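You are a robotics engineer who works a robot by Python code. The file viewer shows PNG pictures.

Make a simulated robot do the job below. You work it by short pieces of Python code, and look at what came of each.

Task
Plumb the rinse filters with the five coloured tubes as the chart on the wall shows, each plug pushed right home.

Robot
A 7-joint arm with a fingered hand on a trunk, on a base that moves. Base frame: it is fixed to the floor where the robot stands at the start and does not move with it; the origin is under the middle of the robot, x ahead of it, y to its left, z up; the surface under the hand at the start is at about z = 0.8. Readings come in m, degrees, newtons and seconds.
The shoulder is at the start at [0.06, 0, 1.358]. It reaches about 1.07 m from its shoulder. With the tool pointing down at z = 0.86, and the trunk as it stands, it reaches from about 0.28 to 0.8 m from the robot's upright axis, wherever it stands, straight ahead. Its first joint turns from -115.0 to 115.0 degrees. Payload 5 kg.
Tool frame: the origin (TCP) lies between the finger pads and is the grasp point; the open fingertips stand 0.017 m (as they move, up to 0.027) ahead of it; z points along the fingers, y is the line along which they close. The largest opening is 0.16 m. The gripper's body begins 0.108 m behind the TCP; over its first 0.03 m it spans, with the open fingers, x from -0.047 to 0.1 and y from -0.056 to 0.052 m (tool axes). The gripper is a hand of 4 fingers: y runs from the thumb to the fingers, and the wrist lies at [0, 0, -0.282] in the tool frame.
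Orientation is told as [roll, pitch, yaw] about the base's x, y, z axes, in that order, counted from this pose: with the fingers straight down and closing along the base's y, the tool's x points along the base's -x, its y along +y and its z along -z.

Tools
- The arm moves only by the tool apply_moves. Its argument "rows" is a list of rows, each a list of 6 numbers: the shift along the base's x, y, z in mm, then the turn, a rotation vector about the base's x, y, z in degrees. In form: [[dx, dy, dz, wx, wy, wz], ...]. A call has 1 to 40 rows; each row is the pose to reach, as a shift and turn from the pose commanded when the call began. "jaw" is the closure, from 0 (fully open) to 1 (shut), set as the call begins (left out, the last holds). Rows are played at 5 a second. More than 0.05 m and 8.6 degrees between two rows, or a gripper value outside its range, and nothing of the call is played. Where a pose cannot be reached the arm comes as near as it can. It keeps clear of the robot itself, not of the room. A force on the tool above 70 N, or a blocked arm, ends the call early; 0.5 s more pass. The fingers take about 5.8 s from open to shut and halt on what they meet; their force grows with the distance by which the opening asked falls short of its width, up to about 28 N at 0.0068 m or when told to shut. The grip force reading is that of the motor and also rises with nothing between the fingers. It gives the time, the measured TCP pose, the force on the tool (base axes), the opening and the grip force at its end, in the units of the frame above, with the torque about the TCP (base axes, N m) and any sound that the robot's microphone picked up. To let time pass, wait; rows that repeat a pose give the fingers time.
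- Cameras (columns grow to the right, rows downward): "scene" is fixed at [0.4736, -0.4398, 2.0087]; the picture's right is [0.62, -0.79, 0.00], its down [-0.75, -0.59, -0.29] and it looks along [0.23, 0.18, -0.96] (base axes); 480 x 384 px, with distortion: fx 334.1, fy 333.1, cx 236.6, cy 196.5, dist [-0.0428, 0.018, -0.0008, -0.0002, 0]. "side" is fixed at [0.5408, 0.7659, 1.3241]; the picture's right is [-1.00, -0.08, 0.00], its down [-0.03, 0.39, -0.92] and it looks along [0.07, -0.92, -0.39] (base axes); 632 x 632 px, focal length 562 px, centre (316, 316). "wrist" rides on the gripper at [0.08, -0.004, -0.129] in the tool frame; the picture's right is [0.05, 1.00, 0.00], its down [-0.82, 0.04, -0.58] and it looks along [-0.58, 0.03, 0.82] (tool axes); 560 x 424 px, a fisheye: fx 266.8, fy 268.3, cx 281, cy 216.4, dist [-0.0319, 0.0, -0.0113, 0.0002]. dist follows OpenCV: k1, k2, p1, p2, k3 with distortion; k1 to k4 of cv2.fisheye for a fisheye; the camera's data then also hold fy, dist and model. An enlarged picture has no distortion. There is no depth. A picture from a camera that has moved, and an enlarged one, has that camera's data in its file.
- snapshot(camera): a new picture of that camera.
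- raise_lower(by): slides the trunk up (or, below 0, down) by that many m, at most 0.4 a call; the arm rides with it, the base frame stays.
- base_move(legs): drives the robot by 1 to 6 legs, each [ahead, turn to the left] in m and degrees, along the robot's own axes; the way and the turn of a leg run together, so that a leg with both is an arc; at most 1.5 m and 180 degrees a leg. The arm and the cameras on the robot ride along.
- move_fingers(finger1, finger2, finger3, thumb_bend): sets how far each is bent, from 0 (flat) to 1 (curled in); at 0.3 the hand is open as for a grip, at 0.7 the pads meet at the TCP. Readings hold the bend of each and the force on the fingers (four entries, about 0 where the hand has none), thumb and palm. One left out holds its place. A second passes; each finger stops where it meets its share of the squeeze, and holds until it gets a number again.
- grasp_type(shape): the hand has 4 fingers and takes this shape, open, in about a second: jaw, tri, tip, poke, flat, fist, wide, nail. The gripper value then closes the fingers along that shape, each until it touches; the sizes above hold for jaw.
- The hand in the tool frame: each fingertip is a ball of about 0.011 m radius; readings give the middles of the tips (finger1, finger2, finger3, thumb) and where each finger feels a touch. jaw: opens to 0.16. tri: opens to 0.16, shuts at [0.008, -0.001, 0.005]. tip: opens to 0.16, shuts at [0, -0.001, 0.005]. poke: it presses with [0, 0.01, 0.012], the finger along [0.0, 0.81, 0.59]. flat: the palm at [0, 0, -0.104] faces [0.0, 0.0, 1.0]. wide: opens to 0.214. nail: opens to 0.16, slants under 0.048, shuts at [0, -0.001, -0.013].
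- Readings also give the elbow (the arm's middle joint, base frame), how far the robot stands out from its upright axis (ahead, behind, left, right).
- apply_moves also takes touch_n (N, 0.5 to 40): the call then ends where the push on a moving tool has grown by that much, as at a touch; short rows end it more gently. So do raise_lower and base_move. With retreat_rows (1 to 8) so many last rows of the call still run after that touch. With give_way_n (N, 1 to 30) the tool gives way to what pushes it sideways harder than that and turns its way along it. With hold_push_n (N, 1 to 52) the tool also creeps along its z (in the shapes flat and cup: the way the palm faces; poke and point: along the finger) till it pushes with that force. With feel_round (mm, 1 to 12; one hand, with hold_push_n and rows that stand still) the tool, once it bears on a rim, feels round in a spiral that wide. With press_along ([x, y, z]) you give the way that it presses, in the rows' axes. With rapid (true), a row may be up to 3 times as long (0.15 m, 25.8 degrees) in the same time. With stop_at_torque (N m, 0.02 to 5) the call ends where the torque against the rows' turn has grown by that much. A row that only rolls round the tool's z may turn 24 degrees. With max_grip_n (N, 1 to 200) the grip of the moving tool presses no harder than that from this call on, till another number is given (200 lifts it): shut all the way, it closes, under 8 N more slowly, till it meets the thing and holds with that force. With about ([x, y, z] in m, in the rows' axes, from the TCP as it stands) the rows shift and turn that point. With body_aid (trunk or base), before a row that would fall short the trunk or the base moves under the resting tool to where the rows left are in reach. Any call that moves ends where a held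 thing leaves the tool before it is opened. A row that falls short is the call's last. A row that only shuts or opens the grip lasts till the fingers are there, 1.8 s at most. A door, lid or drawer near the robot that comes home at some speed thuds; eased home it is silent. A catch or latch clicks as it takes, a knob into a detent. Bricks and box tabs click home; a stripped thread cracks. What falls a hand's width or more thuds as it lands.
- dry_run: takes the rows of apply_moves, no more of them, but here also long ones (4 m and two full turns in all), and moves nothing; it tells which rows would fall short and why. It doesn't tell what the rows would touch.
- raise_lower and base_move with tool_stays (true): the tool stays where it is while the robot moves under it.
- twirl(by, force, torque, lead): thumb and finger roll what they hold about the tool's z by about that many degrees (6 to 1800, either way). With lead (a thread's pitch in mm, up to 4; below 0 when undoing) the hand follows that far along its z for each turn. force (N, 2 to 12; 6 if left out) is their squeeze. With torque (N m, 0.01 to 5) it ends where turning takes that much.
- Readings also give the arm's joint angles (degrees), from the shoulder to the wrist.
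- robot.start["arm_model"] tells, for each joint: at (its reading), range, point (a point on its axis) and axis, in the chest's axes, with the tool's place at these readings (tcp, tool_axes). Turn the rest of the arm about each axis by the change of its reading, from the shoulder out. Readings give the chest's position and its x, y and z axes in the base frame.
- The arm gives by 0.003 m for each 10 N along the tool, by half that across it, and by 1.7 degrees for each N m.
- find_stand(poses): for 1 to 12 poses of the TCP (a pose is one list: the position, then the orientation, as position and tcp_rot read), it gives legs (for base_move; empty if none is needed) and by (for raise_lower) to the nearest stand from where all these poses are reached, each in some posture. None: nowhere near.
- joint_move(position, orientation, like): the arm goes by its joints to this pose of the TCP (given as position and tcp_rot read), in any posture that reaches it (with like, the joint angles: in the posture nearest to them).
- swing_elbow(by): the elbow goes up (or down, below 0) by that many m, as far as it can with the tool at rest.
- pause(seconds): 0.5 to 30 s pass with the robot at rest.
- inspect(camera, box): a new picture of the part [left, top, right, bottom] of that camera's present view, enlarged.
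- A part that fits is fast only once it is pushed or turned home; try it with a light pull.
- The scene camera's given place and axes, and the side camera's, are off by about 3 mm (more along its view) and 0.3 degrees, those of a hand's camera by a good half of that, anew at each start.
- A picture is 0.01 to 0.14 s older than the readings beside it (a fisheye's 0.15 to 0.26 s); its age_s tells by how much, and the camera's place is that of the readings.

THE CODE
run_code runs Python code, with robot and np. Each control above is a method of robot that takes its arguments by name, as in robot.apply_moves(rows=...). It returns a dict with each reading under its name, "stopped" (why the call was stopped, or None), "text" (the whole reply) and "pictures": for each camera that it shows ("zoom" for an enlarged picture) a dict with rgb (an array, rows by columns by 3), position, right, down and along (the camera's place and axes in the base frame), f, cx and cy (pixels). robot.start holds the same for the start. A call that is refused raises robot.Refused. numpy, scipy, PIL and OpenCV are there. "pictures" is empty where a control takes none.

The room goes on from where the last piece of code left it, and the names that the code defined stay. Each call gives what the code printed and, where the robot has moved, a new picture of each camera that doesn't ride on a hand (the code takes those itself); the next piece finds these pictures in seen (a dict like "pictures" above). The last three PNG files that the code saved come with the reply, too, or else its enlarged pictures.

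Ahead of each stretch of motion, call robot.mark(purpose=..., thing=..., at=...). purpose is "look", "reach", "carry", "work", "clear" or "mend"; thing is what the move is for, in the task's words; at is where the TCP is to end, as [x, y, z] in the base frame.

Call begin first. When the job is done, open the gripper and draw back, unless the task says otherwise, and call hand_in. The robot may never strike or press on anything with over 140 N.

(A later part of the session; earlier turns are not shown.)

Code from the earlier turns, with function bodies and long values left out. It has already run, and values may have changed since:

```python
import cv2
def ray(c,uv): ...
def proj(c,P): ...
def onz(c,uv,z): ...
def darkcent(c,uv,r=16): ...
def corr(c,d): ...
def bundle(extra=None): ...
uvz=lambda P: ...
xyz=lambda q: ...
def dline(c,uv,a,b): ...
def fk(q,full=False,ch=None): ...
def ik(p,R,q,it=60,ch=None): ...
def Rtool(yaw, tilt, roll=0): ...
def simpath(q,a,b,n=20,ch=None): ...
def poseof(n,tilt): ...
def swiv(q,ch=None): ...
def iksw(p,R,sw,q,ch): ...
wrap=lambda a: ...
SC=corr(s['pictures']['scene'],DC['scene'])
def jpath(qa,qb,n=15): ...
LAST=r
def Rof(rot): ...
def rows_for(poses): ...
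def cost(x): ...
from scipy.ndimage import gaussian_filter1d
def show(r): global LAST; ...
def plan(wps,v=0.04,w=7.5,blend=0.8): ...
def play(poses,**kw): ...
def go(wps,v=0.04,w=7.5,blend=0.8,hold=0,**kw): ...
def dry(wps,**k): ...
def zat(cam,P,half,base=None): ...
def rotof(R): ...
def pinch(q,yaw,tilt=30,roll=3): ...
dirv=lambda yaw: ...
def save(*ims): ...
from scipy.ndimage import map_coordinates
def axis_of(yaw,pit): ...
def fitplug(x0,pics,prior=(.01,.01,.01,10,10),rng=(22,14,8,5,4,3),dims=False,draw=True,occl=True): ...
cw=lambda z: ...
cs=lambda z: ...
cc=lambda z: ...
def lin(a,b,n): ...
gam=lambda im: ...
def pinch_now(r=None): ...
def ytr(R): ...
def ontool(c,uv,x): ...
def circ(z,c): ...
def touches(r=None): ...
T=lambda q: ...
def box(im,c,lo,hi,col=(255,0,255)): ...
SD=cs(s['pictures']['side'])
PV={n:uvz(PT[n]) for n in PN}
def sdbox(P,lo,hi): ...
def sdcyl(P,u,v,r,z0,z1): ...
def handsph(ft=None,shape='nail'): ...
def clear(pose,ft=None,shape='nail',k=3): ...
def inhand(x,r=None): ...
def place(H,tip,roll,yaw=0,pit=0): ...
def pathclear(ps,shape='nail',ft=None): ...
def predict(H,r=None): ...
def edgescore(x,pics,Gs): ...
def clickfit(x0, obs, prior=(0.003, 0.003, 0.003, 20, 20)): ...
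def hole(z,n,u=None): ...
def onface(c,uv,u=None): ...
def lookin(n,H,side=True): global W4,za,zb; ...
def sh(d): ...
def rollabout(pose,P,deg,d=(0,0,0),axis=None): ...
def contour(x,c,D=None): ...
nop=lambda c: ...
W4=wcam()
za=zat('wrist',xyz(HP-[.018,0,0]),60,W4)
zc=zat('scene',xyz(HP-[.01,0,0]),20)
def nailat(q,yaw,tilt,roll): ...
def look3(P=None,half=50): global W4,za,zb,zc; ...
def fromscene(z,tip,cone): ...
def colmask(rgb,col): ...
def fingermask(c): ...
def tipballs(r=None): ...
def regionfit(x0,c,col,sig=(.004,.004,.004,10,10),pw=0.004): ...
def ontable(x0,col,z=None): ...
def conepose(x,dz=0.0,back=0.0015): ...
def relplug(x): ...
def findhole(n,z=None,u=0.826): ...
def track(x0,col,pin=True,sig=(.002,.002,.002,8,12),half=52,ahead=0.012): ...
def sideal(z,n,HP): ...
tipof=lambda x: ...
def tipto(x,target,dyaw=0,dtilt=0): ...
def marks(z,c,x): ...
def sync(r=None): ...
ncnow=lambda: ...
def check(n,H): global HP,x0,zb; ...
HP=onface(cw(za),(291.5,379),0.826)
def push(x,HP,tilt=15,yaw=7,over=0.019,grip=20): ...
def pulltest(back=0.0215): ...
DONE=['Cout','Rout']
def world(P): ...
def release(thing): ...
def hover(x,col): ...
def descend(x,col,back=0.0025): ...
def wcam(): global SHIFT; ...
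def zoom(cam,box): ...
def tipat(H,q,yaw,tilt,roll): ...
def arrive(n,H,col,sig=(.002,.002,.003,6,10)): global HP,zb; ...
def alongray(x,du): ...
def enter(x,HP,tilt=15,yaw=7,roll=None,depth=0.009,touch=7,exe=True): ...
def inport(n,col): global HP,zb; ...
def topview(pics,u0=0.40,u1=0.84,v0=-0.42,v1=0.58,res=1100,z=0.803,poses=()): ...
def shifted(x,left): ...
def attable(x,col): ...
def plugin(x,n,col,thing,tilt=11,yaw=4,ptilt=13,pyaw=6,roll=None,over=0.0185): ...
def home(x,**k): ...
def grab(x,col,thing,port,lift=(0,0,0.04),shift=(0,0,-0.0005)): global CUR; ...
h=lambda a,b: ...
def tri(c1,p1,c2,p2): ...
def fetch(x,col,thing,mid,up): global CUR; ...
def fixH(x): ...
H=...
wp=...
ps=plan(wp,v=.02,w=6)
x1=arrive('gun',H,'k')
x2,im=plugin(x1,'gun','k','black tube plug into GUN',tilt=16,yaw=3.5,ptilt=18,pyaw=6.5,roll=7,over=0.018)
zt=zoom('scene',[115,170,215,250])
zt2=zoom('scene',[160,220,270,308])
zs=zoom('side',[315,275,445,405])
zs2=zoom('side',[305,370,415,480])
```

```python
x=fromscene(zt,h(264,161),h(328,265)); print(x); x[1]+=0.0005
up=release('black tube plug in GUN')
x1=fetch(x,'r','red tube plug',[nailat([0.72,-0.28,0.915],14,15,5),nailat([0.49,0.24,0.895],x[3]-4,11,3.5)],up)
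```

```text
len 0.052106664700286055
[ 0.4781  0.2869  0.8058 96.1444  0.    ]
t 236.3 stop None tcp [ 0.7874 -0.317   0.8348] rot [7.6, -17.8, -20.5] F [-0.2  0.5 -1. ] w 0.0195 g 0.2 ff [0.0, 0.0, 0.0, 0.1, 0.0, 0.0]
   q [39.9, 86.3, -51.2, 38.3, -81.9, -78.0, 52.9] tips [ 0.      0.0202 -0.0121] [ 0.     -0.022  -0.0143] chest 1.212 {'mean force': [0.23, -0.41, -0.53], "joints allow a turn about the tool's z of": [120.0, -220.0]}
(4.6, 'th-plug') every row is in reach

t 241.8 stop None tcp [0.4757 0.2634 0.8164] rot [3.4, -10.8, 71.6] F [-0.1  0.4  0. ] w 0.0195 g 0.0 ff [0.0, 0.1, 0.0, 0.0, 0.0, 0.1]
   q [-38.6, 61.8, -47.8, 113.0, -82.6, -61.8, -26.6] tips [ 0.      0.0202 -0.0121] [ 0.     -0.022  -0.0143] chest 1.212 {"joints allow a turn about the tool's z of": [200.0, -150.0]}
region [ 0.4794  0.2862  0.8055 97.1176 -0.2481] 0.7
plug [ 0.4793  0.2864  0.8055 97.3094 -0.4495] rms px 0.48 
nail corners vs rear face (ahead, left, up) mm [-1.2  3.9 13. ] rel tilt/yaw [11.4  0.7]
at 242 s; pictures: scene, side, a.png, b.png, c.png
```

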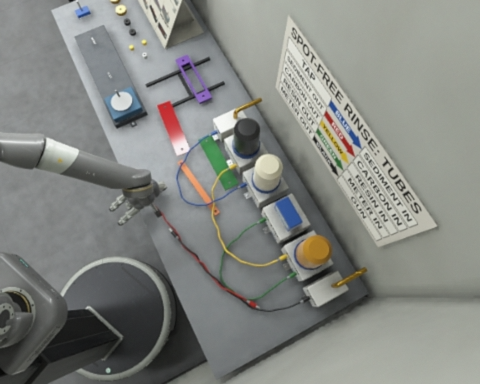

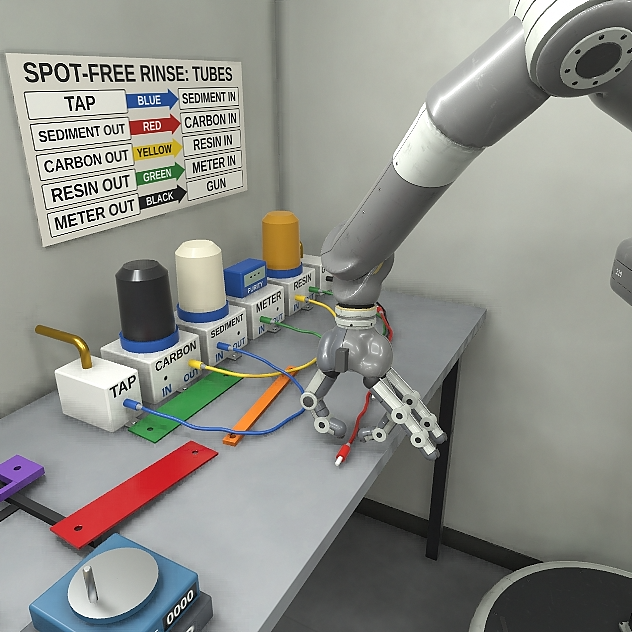

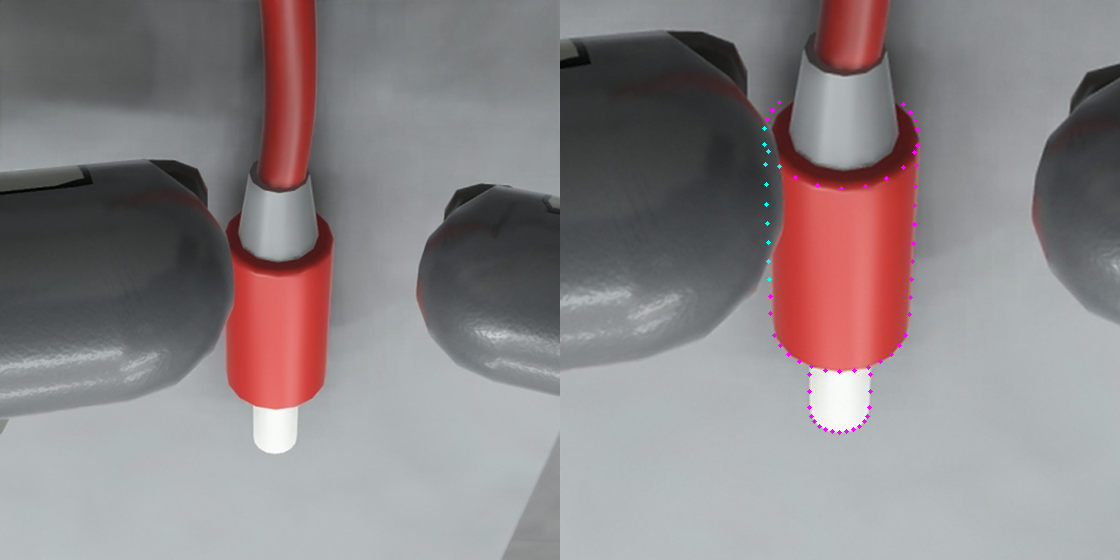

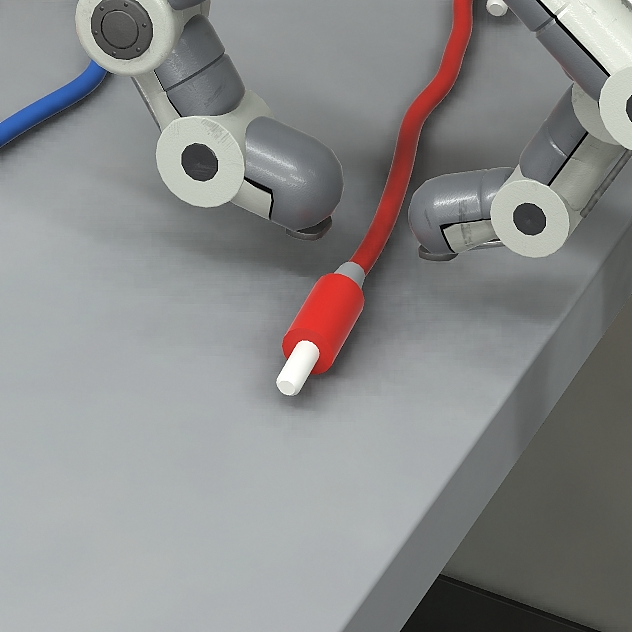

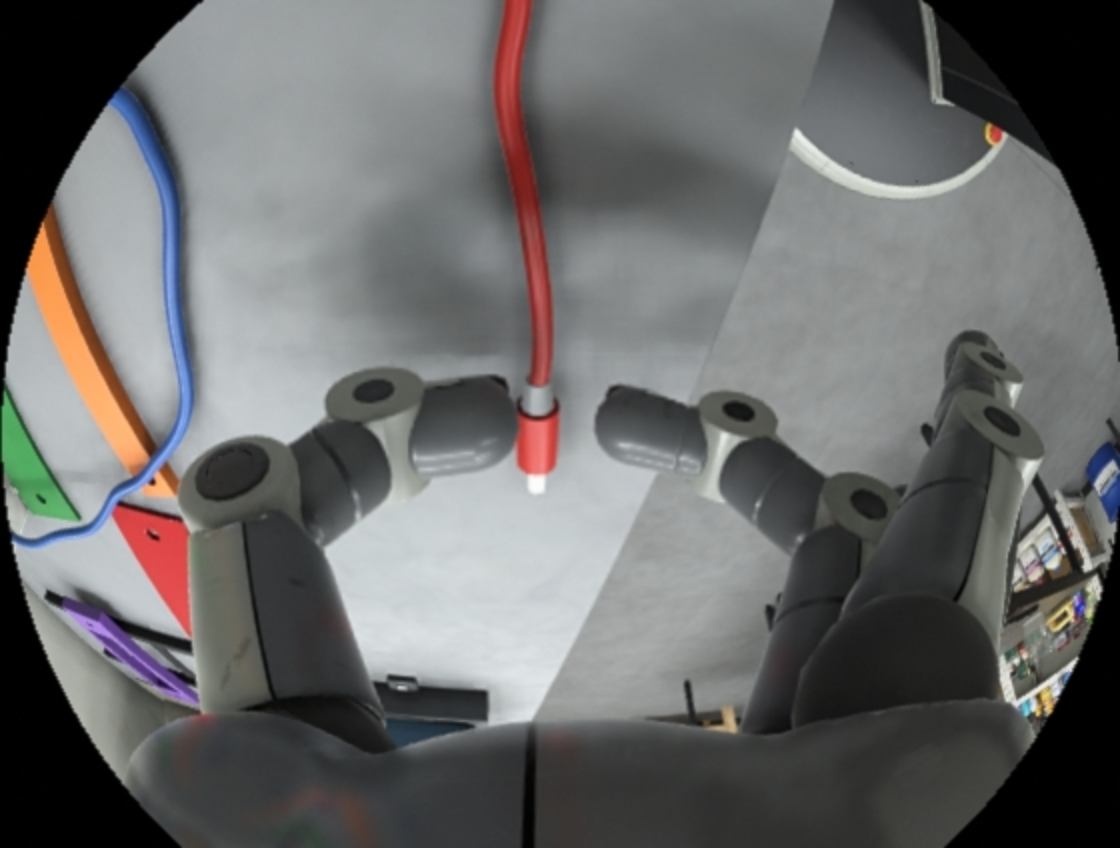

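```python
x1=descend(x1,'r',back=0.0015)
print('pin',tri(cs(SD),(87,568),cc(SC),(116,90.5)))
```

```text
t 243.9 stop stopped in row 7: the force on the tool changed by as much as was asked; the commanded pose now lies on the row's line, as far along as the tool got tcp [0.4798 0.2653 0.8002] rot [3.4, -10.8, 72.2] F [ 0.4 -0.   1.9] w 0.0195 g 0.1 ff [0.0, 0.1, 0.0, 0.0, 0.9, 0.1]
   q [-37.5, 63.7, -46.4, 111.6, -81.6, -61.1, -27.8] tips [ 0.      0.0202 -0.0121] [ 0.     -0.022  -0.0143] chest 1.2119 {'touch': [None, None, None, [0.0084, -0.0227, -0.0032]], "joints allow a turn about the tool's z of": [200.0, -170.0], 'stopped in row 7': "the force on the tool changed by as much as was asked; the commanded pose now lies on the row's line, as far along as the tool got"}
[None, None, None, array([0.5028, 0.2595, 0.8006])]
region [ 0.4786  0.2878  0.8055 96.619  -0.1621] 0.8
plug [ 0.4786  0.288   0.8055 97.0211 -0.2462] rms px 0.53 
nail corners vs rear face (ahead, left, up) mm [-1.8  0.1 -3. ] rel tilt/yaw [11. -0.]
pin (array([0.5453, 0.6809, 0.9147]), array([ 0.1,  0. ,  0.2, -0.3]))
at 244 s; pictures: scene, side, a.png, b.png, c.png
```

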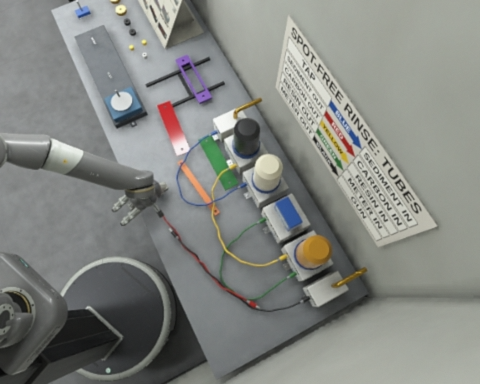

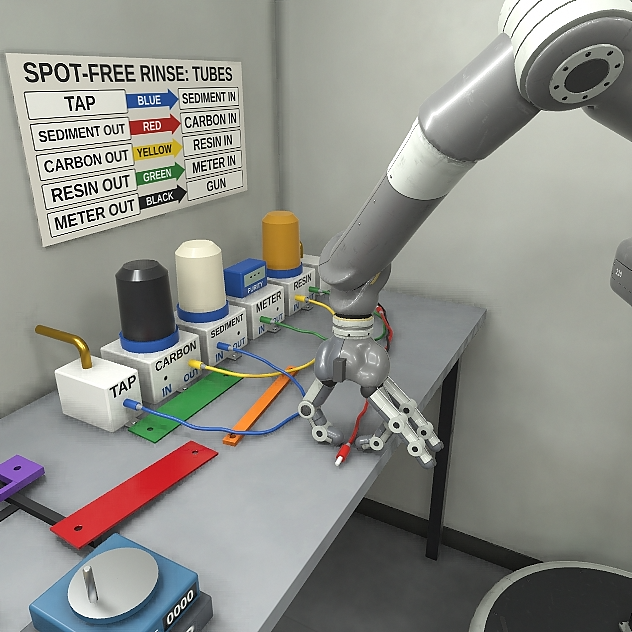

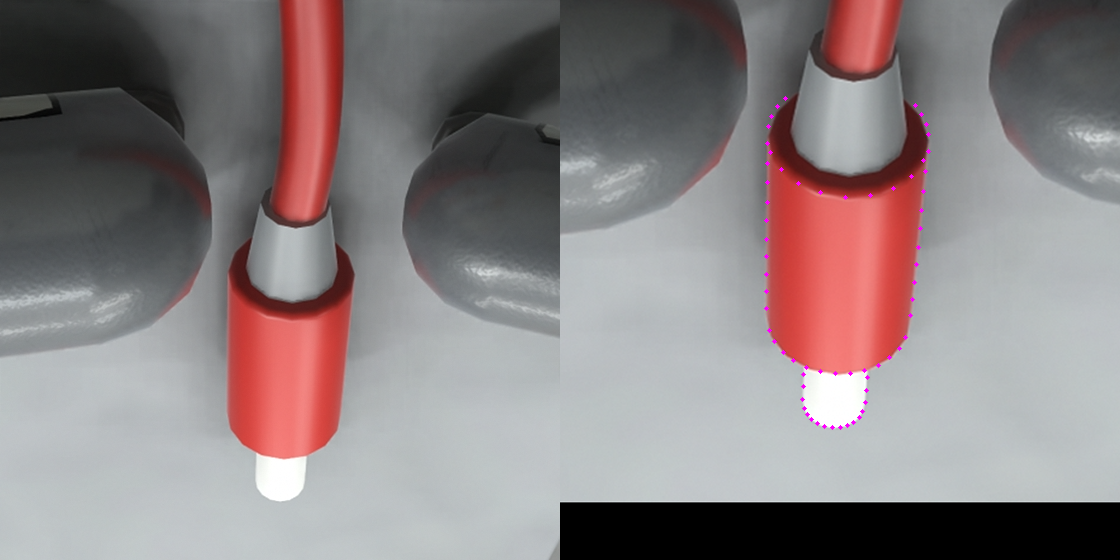

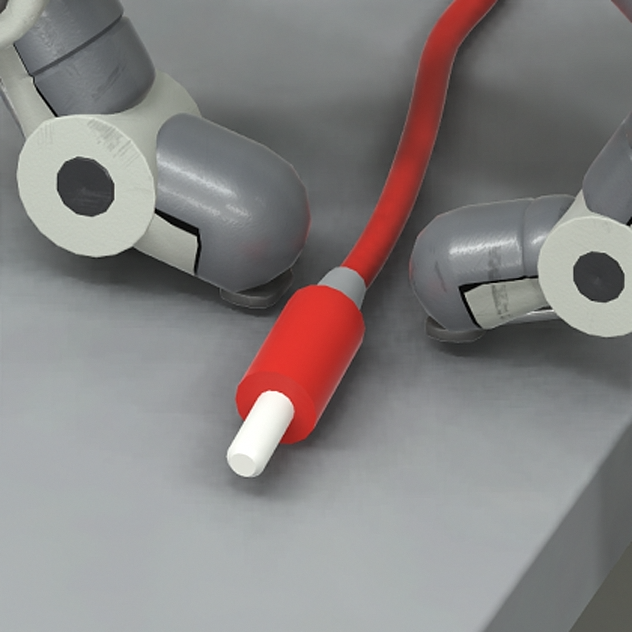

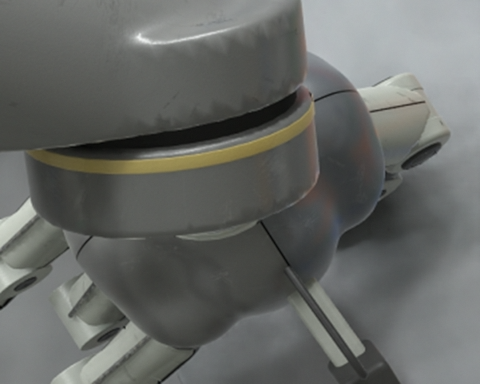

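```python
xg=grab(x1,'r','red tube plug to CARBON IN','Cin',lift=(0.005,0.012,0.035),shift=0.0004*dirv(x1[3])+[0,0,0.0003])
if xg is not None:
    H=fixH(xg); print(H)
    wpA=[nailat([0.52,0.42,0.895],92,20,3)]; wpB=[nailat([0.53,0.58,0.965],90,26,2),nailat([0.53,0.72,0.99],90,28,2)]
    print(dry(wpA+wpB))
```

```text
t 245.6 stop None tcp [0.4795 0.2651 0.8005] rot [3.5, -10.7, 72.2] F [ 0.3 -0.3  1.2] w 0.0001 g 5.3 ff [0.0, 1.2, 0.0, 0.0, 1.6, 0.0]
   q [-37.4, 63.6, -46.4, 111.6, -81.6, -61.1, -27.8] tips [-0.0003  0.0087 -0.011 ] [ 0.     -0.0144 -0.0127] chest 1.2119 {'touch': [None, [-0.0035, 0.0014, -0.0071], None, [-0.0039, -0.0054, -0.0083]], "joints allow a turn about the tool's z of": [200.0, -170.0]}
[None, array([0.4783, 0.267 , 0.8082]), None, array([0.4851, 0.2681, 0.809 ])]
sep 0.0231
t 246.8 stop None tcp [0.4834 0.277  0.8363] rot [3.5, -10.7, 72.2] F [ 0.1 -0.3  0.6] w 0.0001 g 4.9 ff [0.0, 1.1, 0.0, 0.0, 1.4, 0.0]
   q [-39.4, 59.9, -48.7, 111.6, -85.8, -62.7, -22.7] tips [-0.0003  0.0087 -0.011 ] [ 0.     -0.0144 -0.0127] chest 1.2119 {'touch': [None, [-0.0036, 0.0007, -0.0063], None, [-0.004, -0.005, -0.0078]], "joints allow a turn about the tool's z of": [190.0, -150.0]}
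[None, array([0.4828, 0.2793, 0.8432]), None, array([0.4885, 0.2801, 0.8444])]
region [  0.4811   0.305    0.8354 102.197   -1.6404] 0.62
plug [  0.4813   0.3032   0.8369 101.6855  -2.1978] rms px 0.43 
nail corners vs rear face (ahead, left, up) mm [-6.   0.4  0.9] rel tilt/yaw [13.3  4.5]
pin tip [0.4755 0.3314 0.8358]
(array([-0.0525,  0.0012,  0.0092]), array([-0.9701,  0.0787,  0.2295]))
every row is in reach
at 247 s; pictures: scene, side, a.png, b.png, c.png
```

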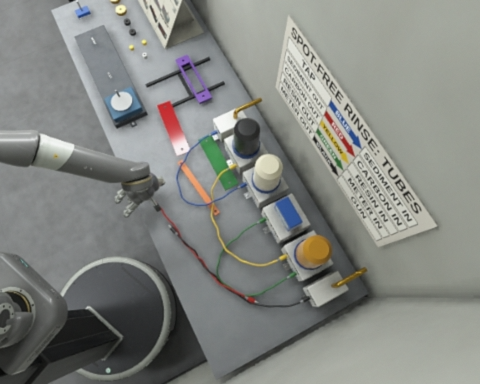

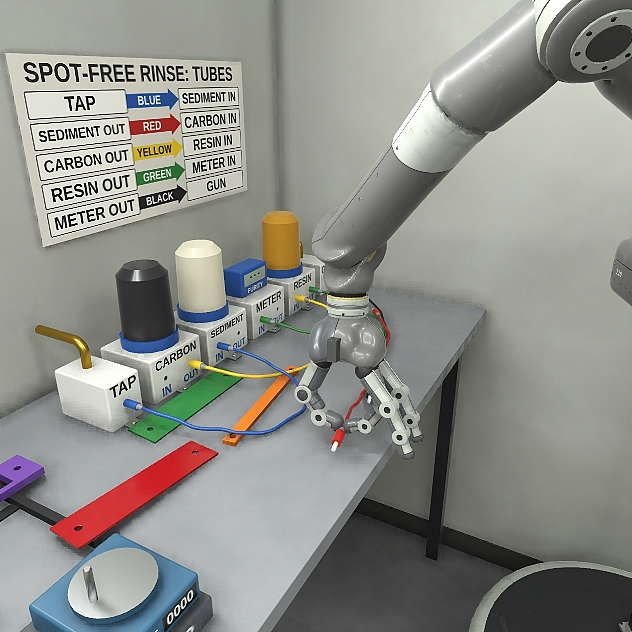

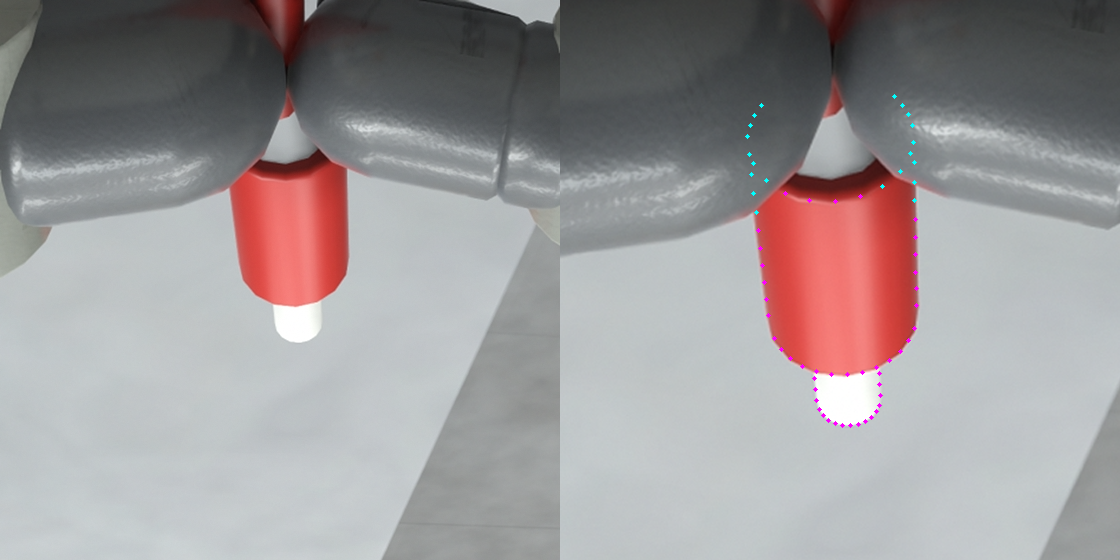

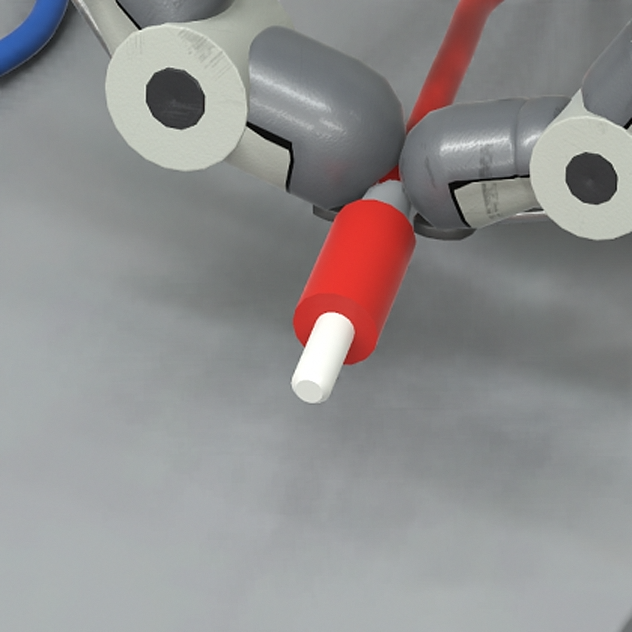

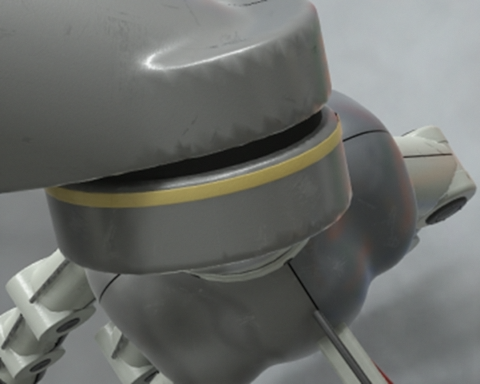

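```python
robot.mark(purpose='work',thing='red tube, drawn out of its twist with the black tube',at=wpB[-1][0].tolist())
def twistlook(box=[140,195,260,291]):
    global zt,zs,W4
    zt=zoom('scene',box); zs=zoom('side',[290,290,450,450]); W4=wcam()
    save(cv2.resize(zt['rgb'],None,fx=2,fy=2,interpolation=cv2.INTER_CUBIC),zs,W4)
r=play(plan(wpA,v=.012,w=4)); twistlook()
```

```text
t 250.1 stop None tcp [0.5181 0.4114 0.892 ] rot [2.9, -20.1, 66.9] F [ 0.3 -0.6 -0.4] w 0.0001 g 4.9 ff [0.1, 1.1, 0.0, 0.0, 1.2, 0.0]
   q [-40.2, 56.4, -45.2, 99.8, -85.3, -65.7, -5.1] tips [-0.0003  0.0087 -0.011 ] [ 0.     -0.0144 -0.0127] chest 1.2115 {'touch': [None, [-0.003, 0.0014, -0.0069], None, [-0.0043, -0.0052, -0.0069]], "joints allow a turn about the tool's z of": [170.0, -170.0]}
at 250 s; pictures: scene, side, a.png, b.png, c.png
```

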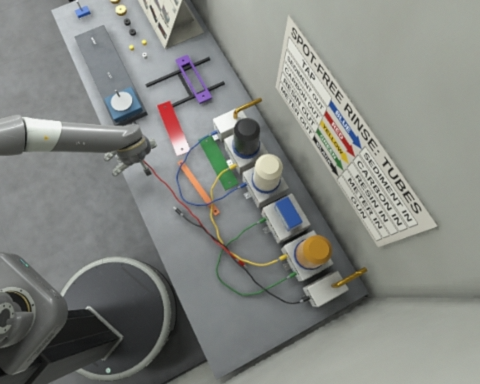

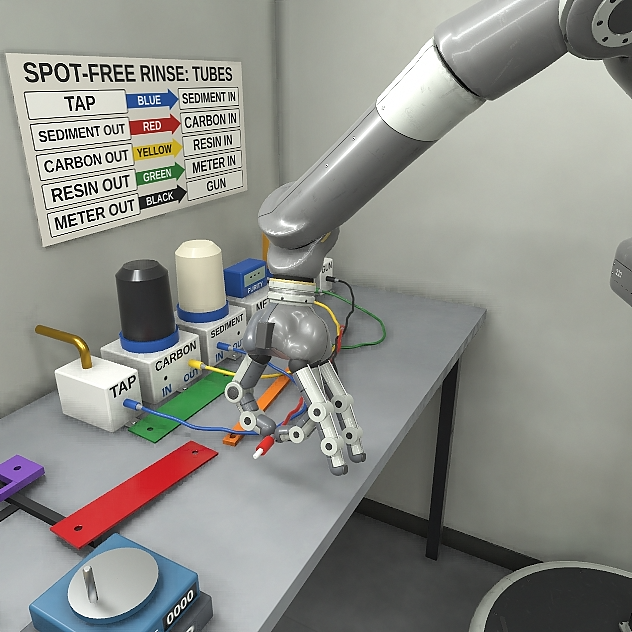

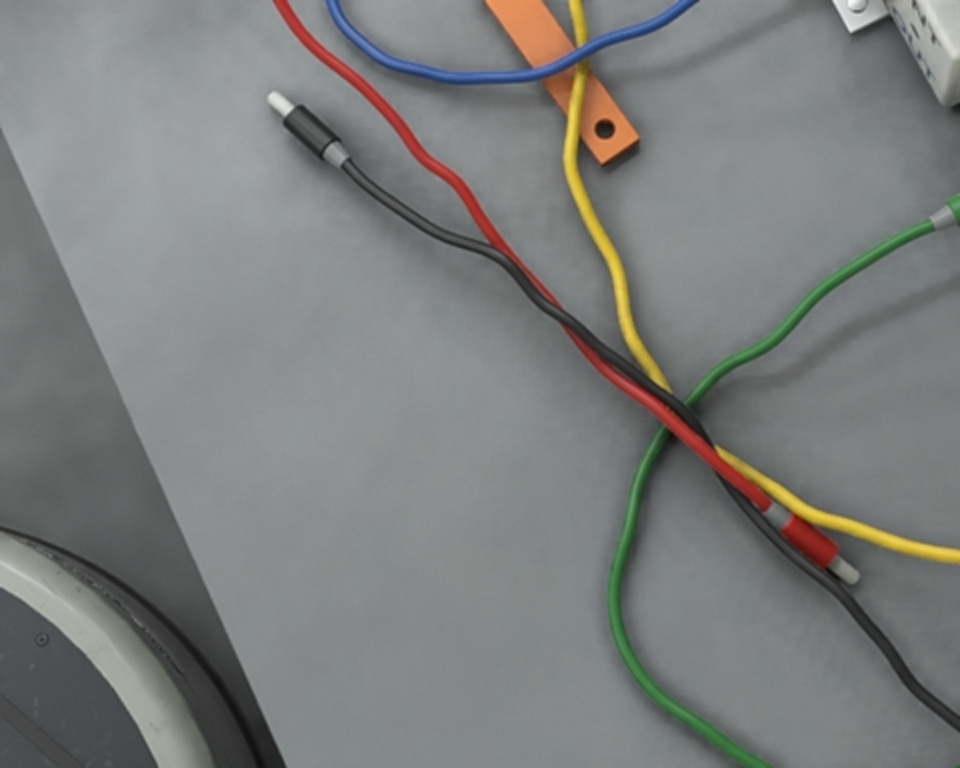

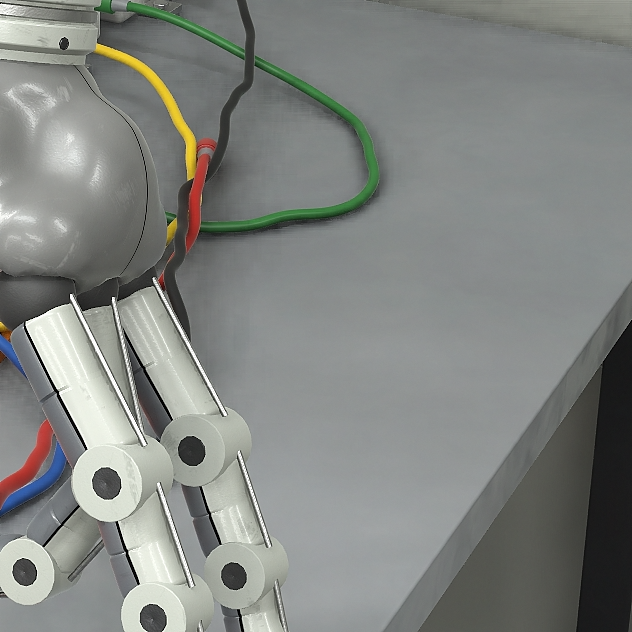

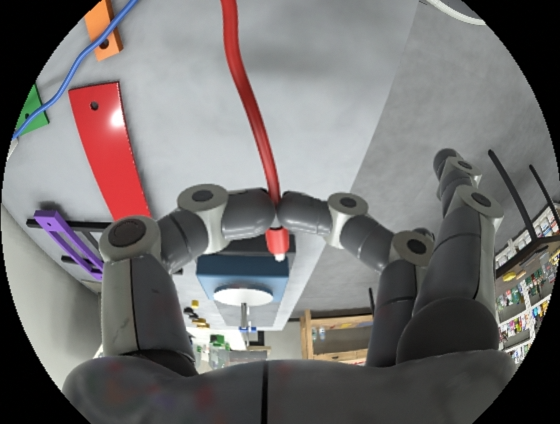

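```python
def rodsim(X0,path,T,params,dt=0.0007):
    # X0: (N,3) nodes from the grip to the free pin; path: list of (t,u,v,z,yaw,pitch)
    N=len(X0); ds=np.linalg.norm(X0[1]-X0[0]); B=len(params); X=np.repeat(X0[None],B,0).copy(); Vv=np.zeros_like(X)
    Lg3,mu,mp=[np.array(params)[:,k][:,None] for k in range(3)]; m=np.ones((B,N)); m[:,-2:]+=mp/ds/2; g=9.81; path=np.array(path,float); out=[]
    ts=np.arange(0,T,dt); Pp=np.array([gaussian_filter1d(np.interp(ts,path[:,0],path[:,k]),200,mode='nearest') for k in range(1,6)]).T
    for i,p in enumerate(Pp):
        y,pt=np.radians(p[3:]); a=np.array([np.cos(y)*np.cos(pt),np.sin(y)*np.cos(pt),np.sin(pt)]); X[:,0]=p[:3]; X[:,1]=p[:3]-a*ds
        e=X[:,1:]-X[:,:-1]; l=np.sqrt((e*e).sum(2))[...,None]; t=e/l; f=g*20/ds*(l-ds)/ds*t
        k=(t[:,1:]-t[:,:-1])*(g*Lg3/ds**3)[...,None]; q=np.zeros_like(t); q[:,1:]+=k; q[:,:-1]-=k; f+=q-t*(q*t).sum(2)[...,None]
        F=np.zeros_like(X); F[:,:-1]+=f; F[:,1:]-=f; Vv+=dt*F/m[...,None]; Vv[...,2]-=g*dt; Vv*=1-3*dt
        lap=Vv[:,2:]+Vv[:,:-2]-2*Vv[:,1:-1]; Vv[:,1:-1]+=0.02*lap
        jn=np.maximum((0.803-X[...,2])/dt-Vv[...,2],0); Vv[...,2]+=jn; s=np.sqrt((Vv[...,:2]**2).sum(2))+1e-12; Vv[...,:2]*=np.maximum(1-mu*jn/s,0)[...,None]
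        Vv[:,:2]=0; X+=dt*Vv
        if i%700==0: out.append(X.copy())
    return X,out
def line(pts,L=0.56,N=29):
    P=np.array(pts,float); s=np.r_[0,np.cumsum(np.linalg.norm(np.diff(P,axis=0),axis=1))]; P[-1]+=(P[-1]-P[-2])/(s[-1]-s[-2])*0.3; s[-1]+=0.3
    return np.array([np.interp(np.linspace(0,L,N),s,P[:,k]) for k in range(3)]).T
PAR=[(l,mu,mp) for l in(3e-4,7e-4,1.5e-3) for mu in(.4,.9) for mp in(.15,)]
SCN=robot.inspect(camera='scene',box=[90,100,370,324])['pictures']['zoom']
def draw(Xs,res=800):
    im=topview([cc(SCN)],0.36,0.86,-0.36,0.8,res); cols=[(255,0,0),(255,128,0),(255,0,255),(255,255,255),(0,0,255),(0,200,255)]
    for X,c_ in zip(Xs,cols*3):
        p=np.c_[(0.8-X[:,1])*res,(0.86-X[:,0])*res].round().astype(np.int32); cv2.polylines(im,[p],False,c_,1,cv2.LINE_AA); cv2.circle(im,tuple(map(int,p[-1])),3,c_,-1)
    return im
import time; t0=time.time()
Xb,_=rodsim(line([[.572,.30,.803],[.571,-.26,.803]]),[(0,.572,.30,.803,93,0),(.8,.572,.30,.845,96,-2),(1.6,.59,.33,.915,82,-4),(3.8,.72,.378,.90,12,-7),(4.8,.77,.374,.84,7,-9),(5.3,.797,.378,.838,0,0)],6,PAR)
print(time.time()-t0,Xb[:,-1].round(3))
X0=line([[.52,.42,.893],[.575,.17,.82],[.62,.02,.803],[.67,-.13,.803]])
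XY,_=rodsim(X0,[(0,.52,.42,.893,92,7),(.3,.52,.42,.893,92,7),(3,.53,.76,1.03,90,15),(4.5,.68,.56,1.03,55,10),(6.5,.75,.33,.93,10,-4),(7.5,.77,.284,.84,4,-7),(8,.797,.284,.838,0,0)],8.6,PAR)
XX,_=rodsim(X0,[(0,.52,.42,.893,92,7),(.3,.52,.42,.893,92,7),(2,.42,.52,.91,105,10),(4,.66,.47,.96,65,10),(6.5,.75,.33,.92,10,-4),(7.5,.77,.284,.84,4,-7),(8,.797,.284,.838,0,0)],8.6,PAR)
save(draw(Xb),draw(XY),draw(XX))
```

```text
0.7108826637268066 [[ 0.574 -0.106  0.803]
 [ 0.575 -0.119  0.803]
 [ 0.573 -0.1    0.803]
 [ 0.575 -0.115  0.803]
 [ 0.57  -0.092  0.803]
 [ 0.574 -0.109  0.803]]
at 250 s; pictures: a.png, b.png, c.png
```

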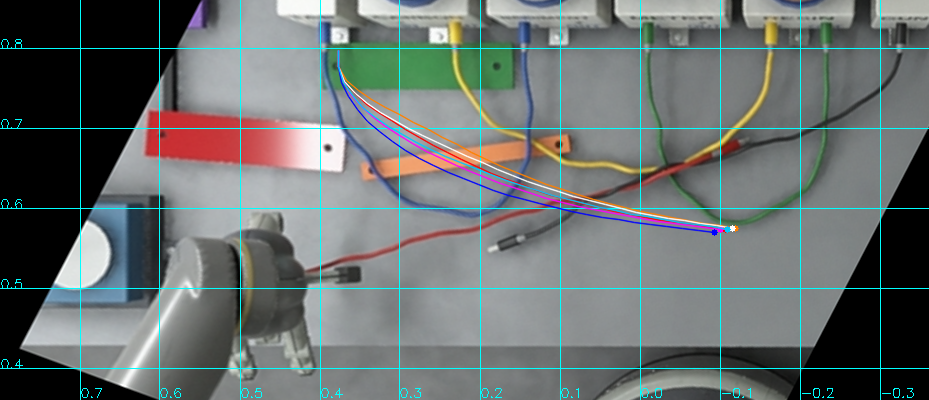

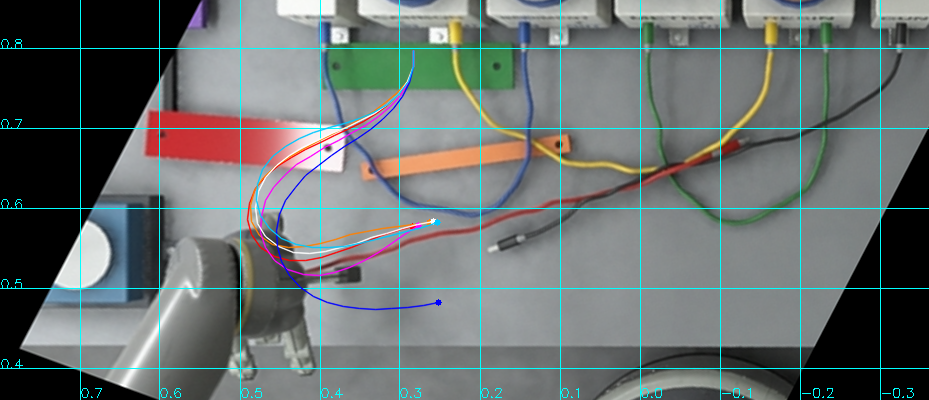

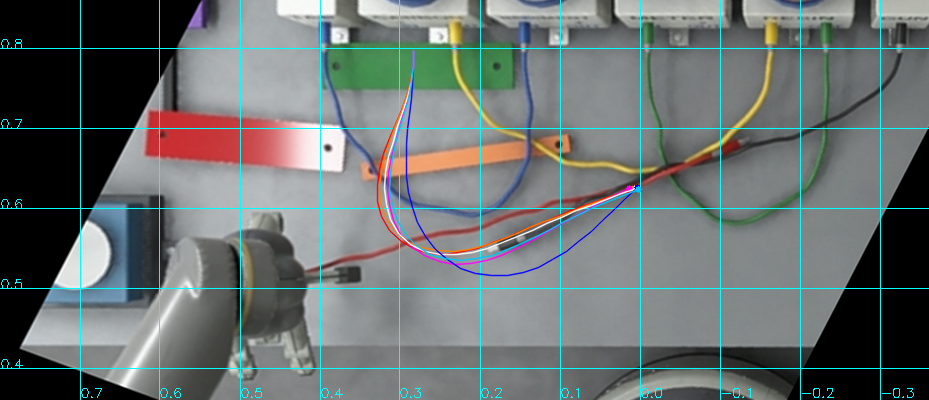

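```python
obs=np.array([uvz(onz(cc(SC),p,0.81)) for p in[(193,153),(188,183),(188,205),(194,232),(203,252),(211,270)]]); print(obs.round(3))
for k,p in enumerate(PAR): print(p,np.array([np.interp(-o[1],-Xb[k,3:,1],Xb[k,3:,0])-o[0] for o in obs[1:]]).round(3))
ims=[]
for E,M in[((.46,.76,1.0),(.66,.56,1.03)),((.42,.74,1.0),(.66,.56,1.03)),((.46,.70,1.0),(.66,.54,1.0))]:
    XY,_=rodsim(X0,[(0,.52,.42,.893,92,7),(.3,.52,.42,.893,92,7),(1.5,E[0]+.01,.56,.93,98,12),(3,*E,96,15),(4.5,*M,55,10),(6.5,.75,.33,.93,10,-4),(7.5,.77,.284,.84,4,-7),(8,.797,.284,.838,0,0)],8.6,PAR)
    ims.append(draw(XY)); print(XY[:,-3].round(3)[:,:2].tolist())
save(*ims)
```

```text
[[ 0.704  0.354  0.81 ]
 [ 0.634  0.25   0.81 ]
 [ 0.597  0.171  0.81 ]
 [ 0.573  0.068  0.81 ]
 [ 0.57  -0.013  0.81 ]
 [ 0.568 -0.083  0.81 ]]
(0.0003, 0.4, 0.15) [0.041 0.041 0.032 0.018 0.01 ]
(0.0003, 0.9, 0.15) [0.057 0.055 0.041 0.023 0.013]
(0.0007, 0.4, 0.15) [0.03  0.033 0.028 0.015 0.008]
(0.0007, 0.9, 0.15) [0.047 0.049 0.038 0.022 0.012]
(0.0015, 0.4, 0.15) [0.016 0.022 0.02  0.01  0.004]
(0.0015, 0.9, 0.15) [0.035 0.039 0.032 0.018 0.01 ]
[[0.54, 0.308], [0.553, 0.292], [0.531, 0.295], [0.548, 0.286], [0.469, 0.277], [0.545, 0.281]]
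[[0.525, 0.294], [0.537, 0.278], [0.517, 0.281], [0.532, 0.272], [0.448, 0.255], [0.528, 0.266]]
[[0.555, 0.252], [0.564, 0.236], [0.545, 0.239], [0.563, 0.232], [0.514, 0.208], [0.558, 0.226]]
at 250 s; pictures: a.png, b.png, c.png
```

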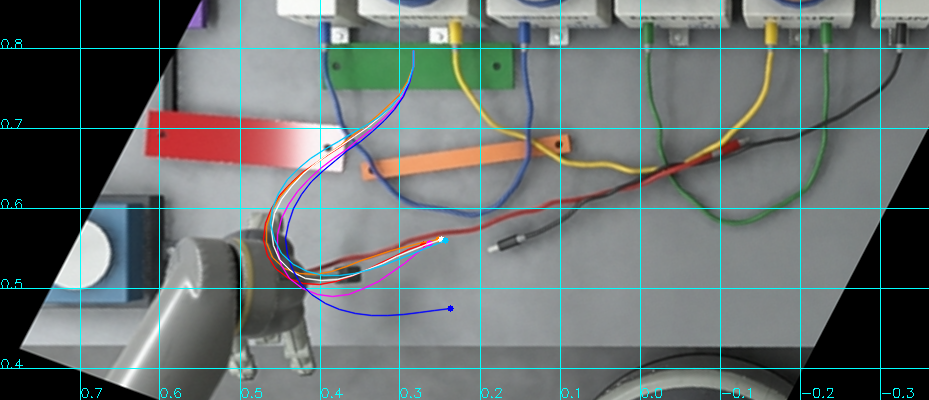

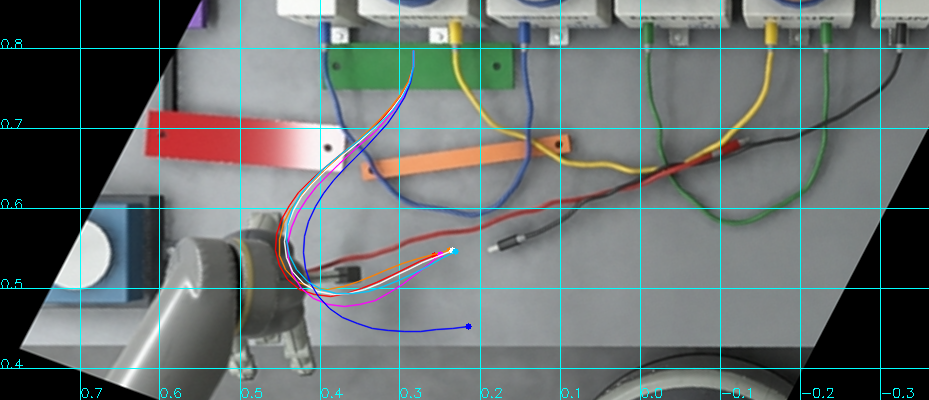

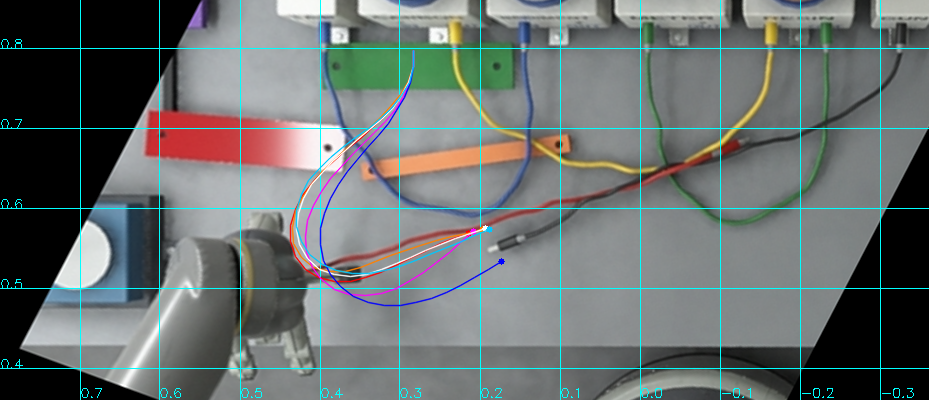

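```python
za_=zoom('scene',[205,240,305,320]); zb_=zoom('side',[305,270,400,365])
def prof(zsc,zsd,col,sel):
    M=colmask(zsc['rgb'],col).astype(np.uint8); D=cv2.distanceTransform(M,cv2.DIST_L2,5); D2=cv2.distanceTransform(colmask(zsd['rgb'],col).astype(np.uint8),cv2.DIST_L2,5)
    ys,xs=np.nonzero((D>2.5)&(D>=cv2.dilate(D,np.ones((3,3)))-1e-6)); out=[]; zz=np.arange(.795,.85,.0005)
    for p in list(zip(xs,ys))[::3]:
        P=np.array([onz(cc(zsc),p,z) for z in zz]); 
        if not sel(uvz(P[0])): continue
        uv=proj(cs(zsd),P); s_=map_coordinates(D2,[uv[:,1],uv[:,0]],order=1)
        if s_.max()>3: out.append(uvz(P[s_.argmax()]))
    return np.array(out)
G=prof(za_,zb_,'g',lambda q:q[1]<-0.19); G=G[np.argsort(-G[:,0])]; print(G[::max(1,len(G)//22)].round(4))
PAR=[(l,mu,mp) for l in(7e-4,1.5e-3,3e-3) for mu in(.4,) for mp in(.15,)]
Xs,_=rodsim(line([[.81,0,.838],[.2,0,.838]]),[(0,.81,0,.838,0,0),(1,.81,0,.838,0,0)],2,PAR); print(np.c_[Xs[0,:14,0],Xs[:,:14,2].T].round(4))
save(za_,zb_)
```

```text
[[ 0.8111 -0.2322  0.8325]
 [ 0.7826 -0.2321  0.838 ]
 [ 0.7746 -0.2318  0.8375]
 [ 0.7564 -0.2324  0.8345]
 [ 0.7507 -0.2326  0.833 ]
 [ 0.7394 -0.2328  0.83  ]
 [ 0.7309 -0.2323  0.8275]
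 [ 0.7255 -0.2318  0.826 ]
 [ 0.7146 -0.2308  0.8245]
 [ 0.6939 -0.2308  0.815 ]
 [ 0.6798 -0.2298  0.8125]
 [ 0.674  -0.2283  0.811 ]
 [ 0.6705 -0.2273  0.8105]
 [ 0.6663 -0.2259  0.81  ]
 [ 0.6628 -0.2248  0.809 ]
 [ 0.6586 -0.2234  0.808 ]
 [ 0.6537 -0.2217  0.8075]
 [ 0.6502 -0.2206  0.8065]
 [ 0.6467 -0.2196  0.8055]
 [ 0.6428 -0.2175  0.805 ]
 [ 0.6392 -0.2165  0.804 ]
 [ 0.6373 -0.2155  0.804 ]
 [ 0.6354 -0.2145  0.8035]
 [ 0.6334 -0.2134  0.803 ]
 [ 0.6315 -0.2124  0.803 ]
 [ 0.6292 -0.2105  0.803 ]
 [ 0.6263 -0.2081  0.803 ]
 [ 0.6234 -0.2058  0.802 ]
 [ 0.6172 -0.197   0.8025]
 [ 0.6139 -0.1922  0.8025]]
[[0.81   0.838  0.838  0.838 ]
 [0.79   0.838  0.838  0.838 ]
 [0.7701 0.8348 0.8357 0.8363]
 [0.7506 0.8298 0.8319 0.8334]
 [0.7313 0.8242 0.8273 0.8298]
 [0.712  0.8185 0.8225 0.8257]
 [0.6925 0.8135 0.8178 0.8216]
 [0.6728 0.8093 0.8135 0.8176]
 [0.653  0.8062 0.8099 0.8139]
 [0.633  0.8042 0.807  0.8107]
 [0.6129 0.8032 0.805  0.808 ]
 [0.5928 0.803  0.8037 0.8059]
 [0.5727 0.803  0.8031 0.8045]
 [0.5526 0.803  0.803  0.8036]]
at 250 s; pictures: a.png, b.png
```

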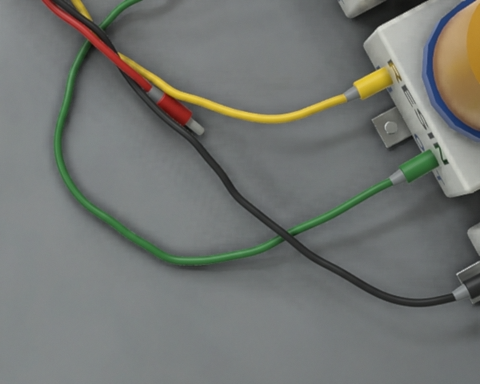

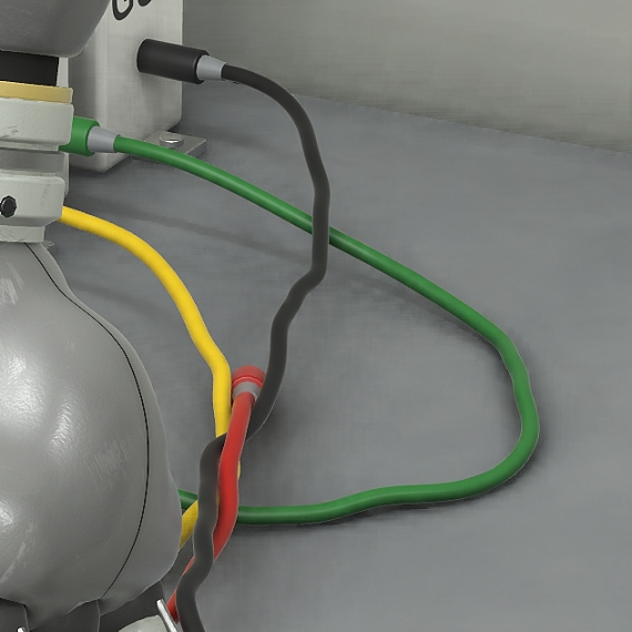

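```python
PAR=[(1.2e-3,.8,.2),(1.2e-3,.4,.2),(2e-3,.8,.1),(2e-3,.5,.2),(2e-3,.3,.1),(1.5e-3,.3,.25)]
S0=[(0,.52,.42,.893,92,7),(.3,.52,.42,.893,92,7)]; FIN=lambda t:[(t,.77,.284,.84,4,-7),(t+.5,.797,.284,.838,0,0)]
paths={'Y':S0+[(3,.53,.74,1.02,90,15),(4.5,.68,.56,1.03,55,10),(6.5,.75,.33,.93,10,-4)]+FIN(7.5),
'Z':S0+[(3,.42,.70,1.0,100,15),(4,.44,.66,1.02,80,15),(7,.52,.40,.88,85,5),(9,.74,.31,.90,20,-4)]+FIN(10),
'L':S0+[(1.5,.50,.56,.98,95,20),(3.5,.48,.45,1.25,92,45),(4.3,.48,.36,1.33,90,45),(7,.50,.08,1.32,85,45),(8,.56,.16,1.2,75,35),(10,.73,.29,.93,25,0)]+FIN(11)}
ims=[]
for k,p in paths.items():
    XY,o=rodsim(X0,p,p[-1][0]+.8,PAR); ims.append(draw(XY)); o=np.array(o); print(k,XY[:,-3].round(3)[:,:2].tolist()); print(o[:,4,-1].round(2).tolist())
save(*ims)
```

```text
Y [[0.577, 0.27], [0.556, 0.275], [0.563, 0.27], [0.531, 0.252], [0.45, 0.008], [0.489, 0.23]]
[[0.66, -0.11, 0.8], [0.65, -0.09, 0.8], [0.63, -0.03, 0.8], [0.61, 0.04, 0.8], [0.6, 0.1, 0.8], [0.58, 0.17, 0.8], [0.57, 0.24, 0.8], [0.57, 0.24, 0.8], [0.58, 0.19, 0.8], [0.57, 0.16, 0.8], [0.57, 0.12, 0.8], [0.55, 0.07, 0.8], [0.54, 0.04, 0.8], [0.52, 0.01, 0.8], [0.5, -0.01, 0.8], [0.48, -0.03, 0.8], [0.47, -0.03, 0.8], [0.45, -0.03, 0.8]]
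Z [[0.577, 0.256], [0.672, 0.375], [0.669, 0.427], [0.666, 0.439], [0.642, -0.08], [0.638, 0.049]]
[[0.66, -0.11, 0.8], [0.65, -0.09, 0.8], [0.63, -0.03, 0.8], [0.61, 0.03, 0.8], [0.59, 0.09, 0.8], [0.58, 0.15, 0.8], [0.56, 0.2, 0.8], [0.56, 0.21, 0.8], [0.56, 0.21, 0.8], [0.58, 0.19, 0.8], [0.61, 0.14, 0.8], [0.63, 0.1, 0.8], [0.66, 0.05, 0.8], [0.68, 0.0, 0.8], [0.69, -0.04, 0.8], [0.7, -0.07, 0.8], [0.7, -0.07, 0.8], [0.7, -0.07, 0.8], [0.69, -0.09, 0.8], [0.68, -0.1, 0.8], [0.68, -0.1, 0.8], [0.68, -0.11, 0.8], [0.66, -0.11, 0.8], [0.66, -0.11, 0.8]]
L [[0.55, 0.14], [0.504, 0.144], [0.485, 0.112], [0.475, 0.108], [0.382, -0.005], [0.444, 0.109]]
[[0.66, -0.11, 0.8], [0.65, -0.08, 0.8], [0.63, -0.02, 0.8], [0.61, 0.05, 0.8], [0.6, 0.07, 0.8], [0.6, 0.09, 0.8], [0.59, 0.12, 0.8], [0.58, 0.15, 0.8], [0.57, 0.17, 0.8], [0.56, 0.18, 0.8], [0.56, 0.18, 0.8], [0.56, 0.18, 0.8], [0.56, 0.18, 0.8], [0.56, 0.18, 0.8], [0.56, 0.18, 0.8], [0.56, 0.18, 0.8], [0.56, 0.18, 0.8], [0.56, 0.18, 0.8], [0.56, 0.18, 0.8], [0.56, 0.18, 0.8], [0.48, 0.18, 0.8], [0.32, -0.05, 0.8], [0.34, -0.06, 0.8], [0.35, -0.04, 0.8], [0.36, -0.03, 0.8], [0.36, -0.03, 0.8]]
at 250 s; pictures: a.png, b.png, c.png
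```

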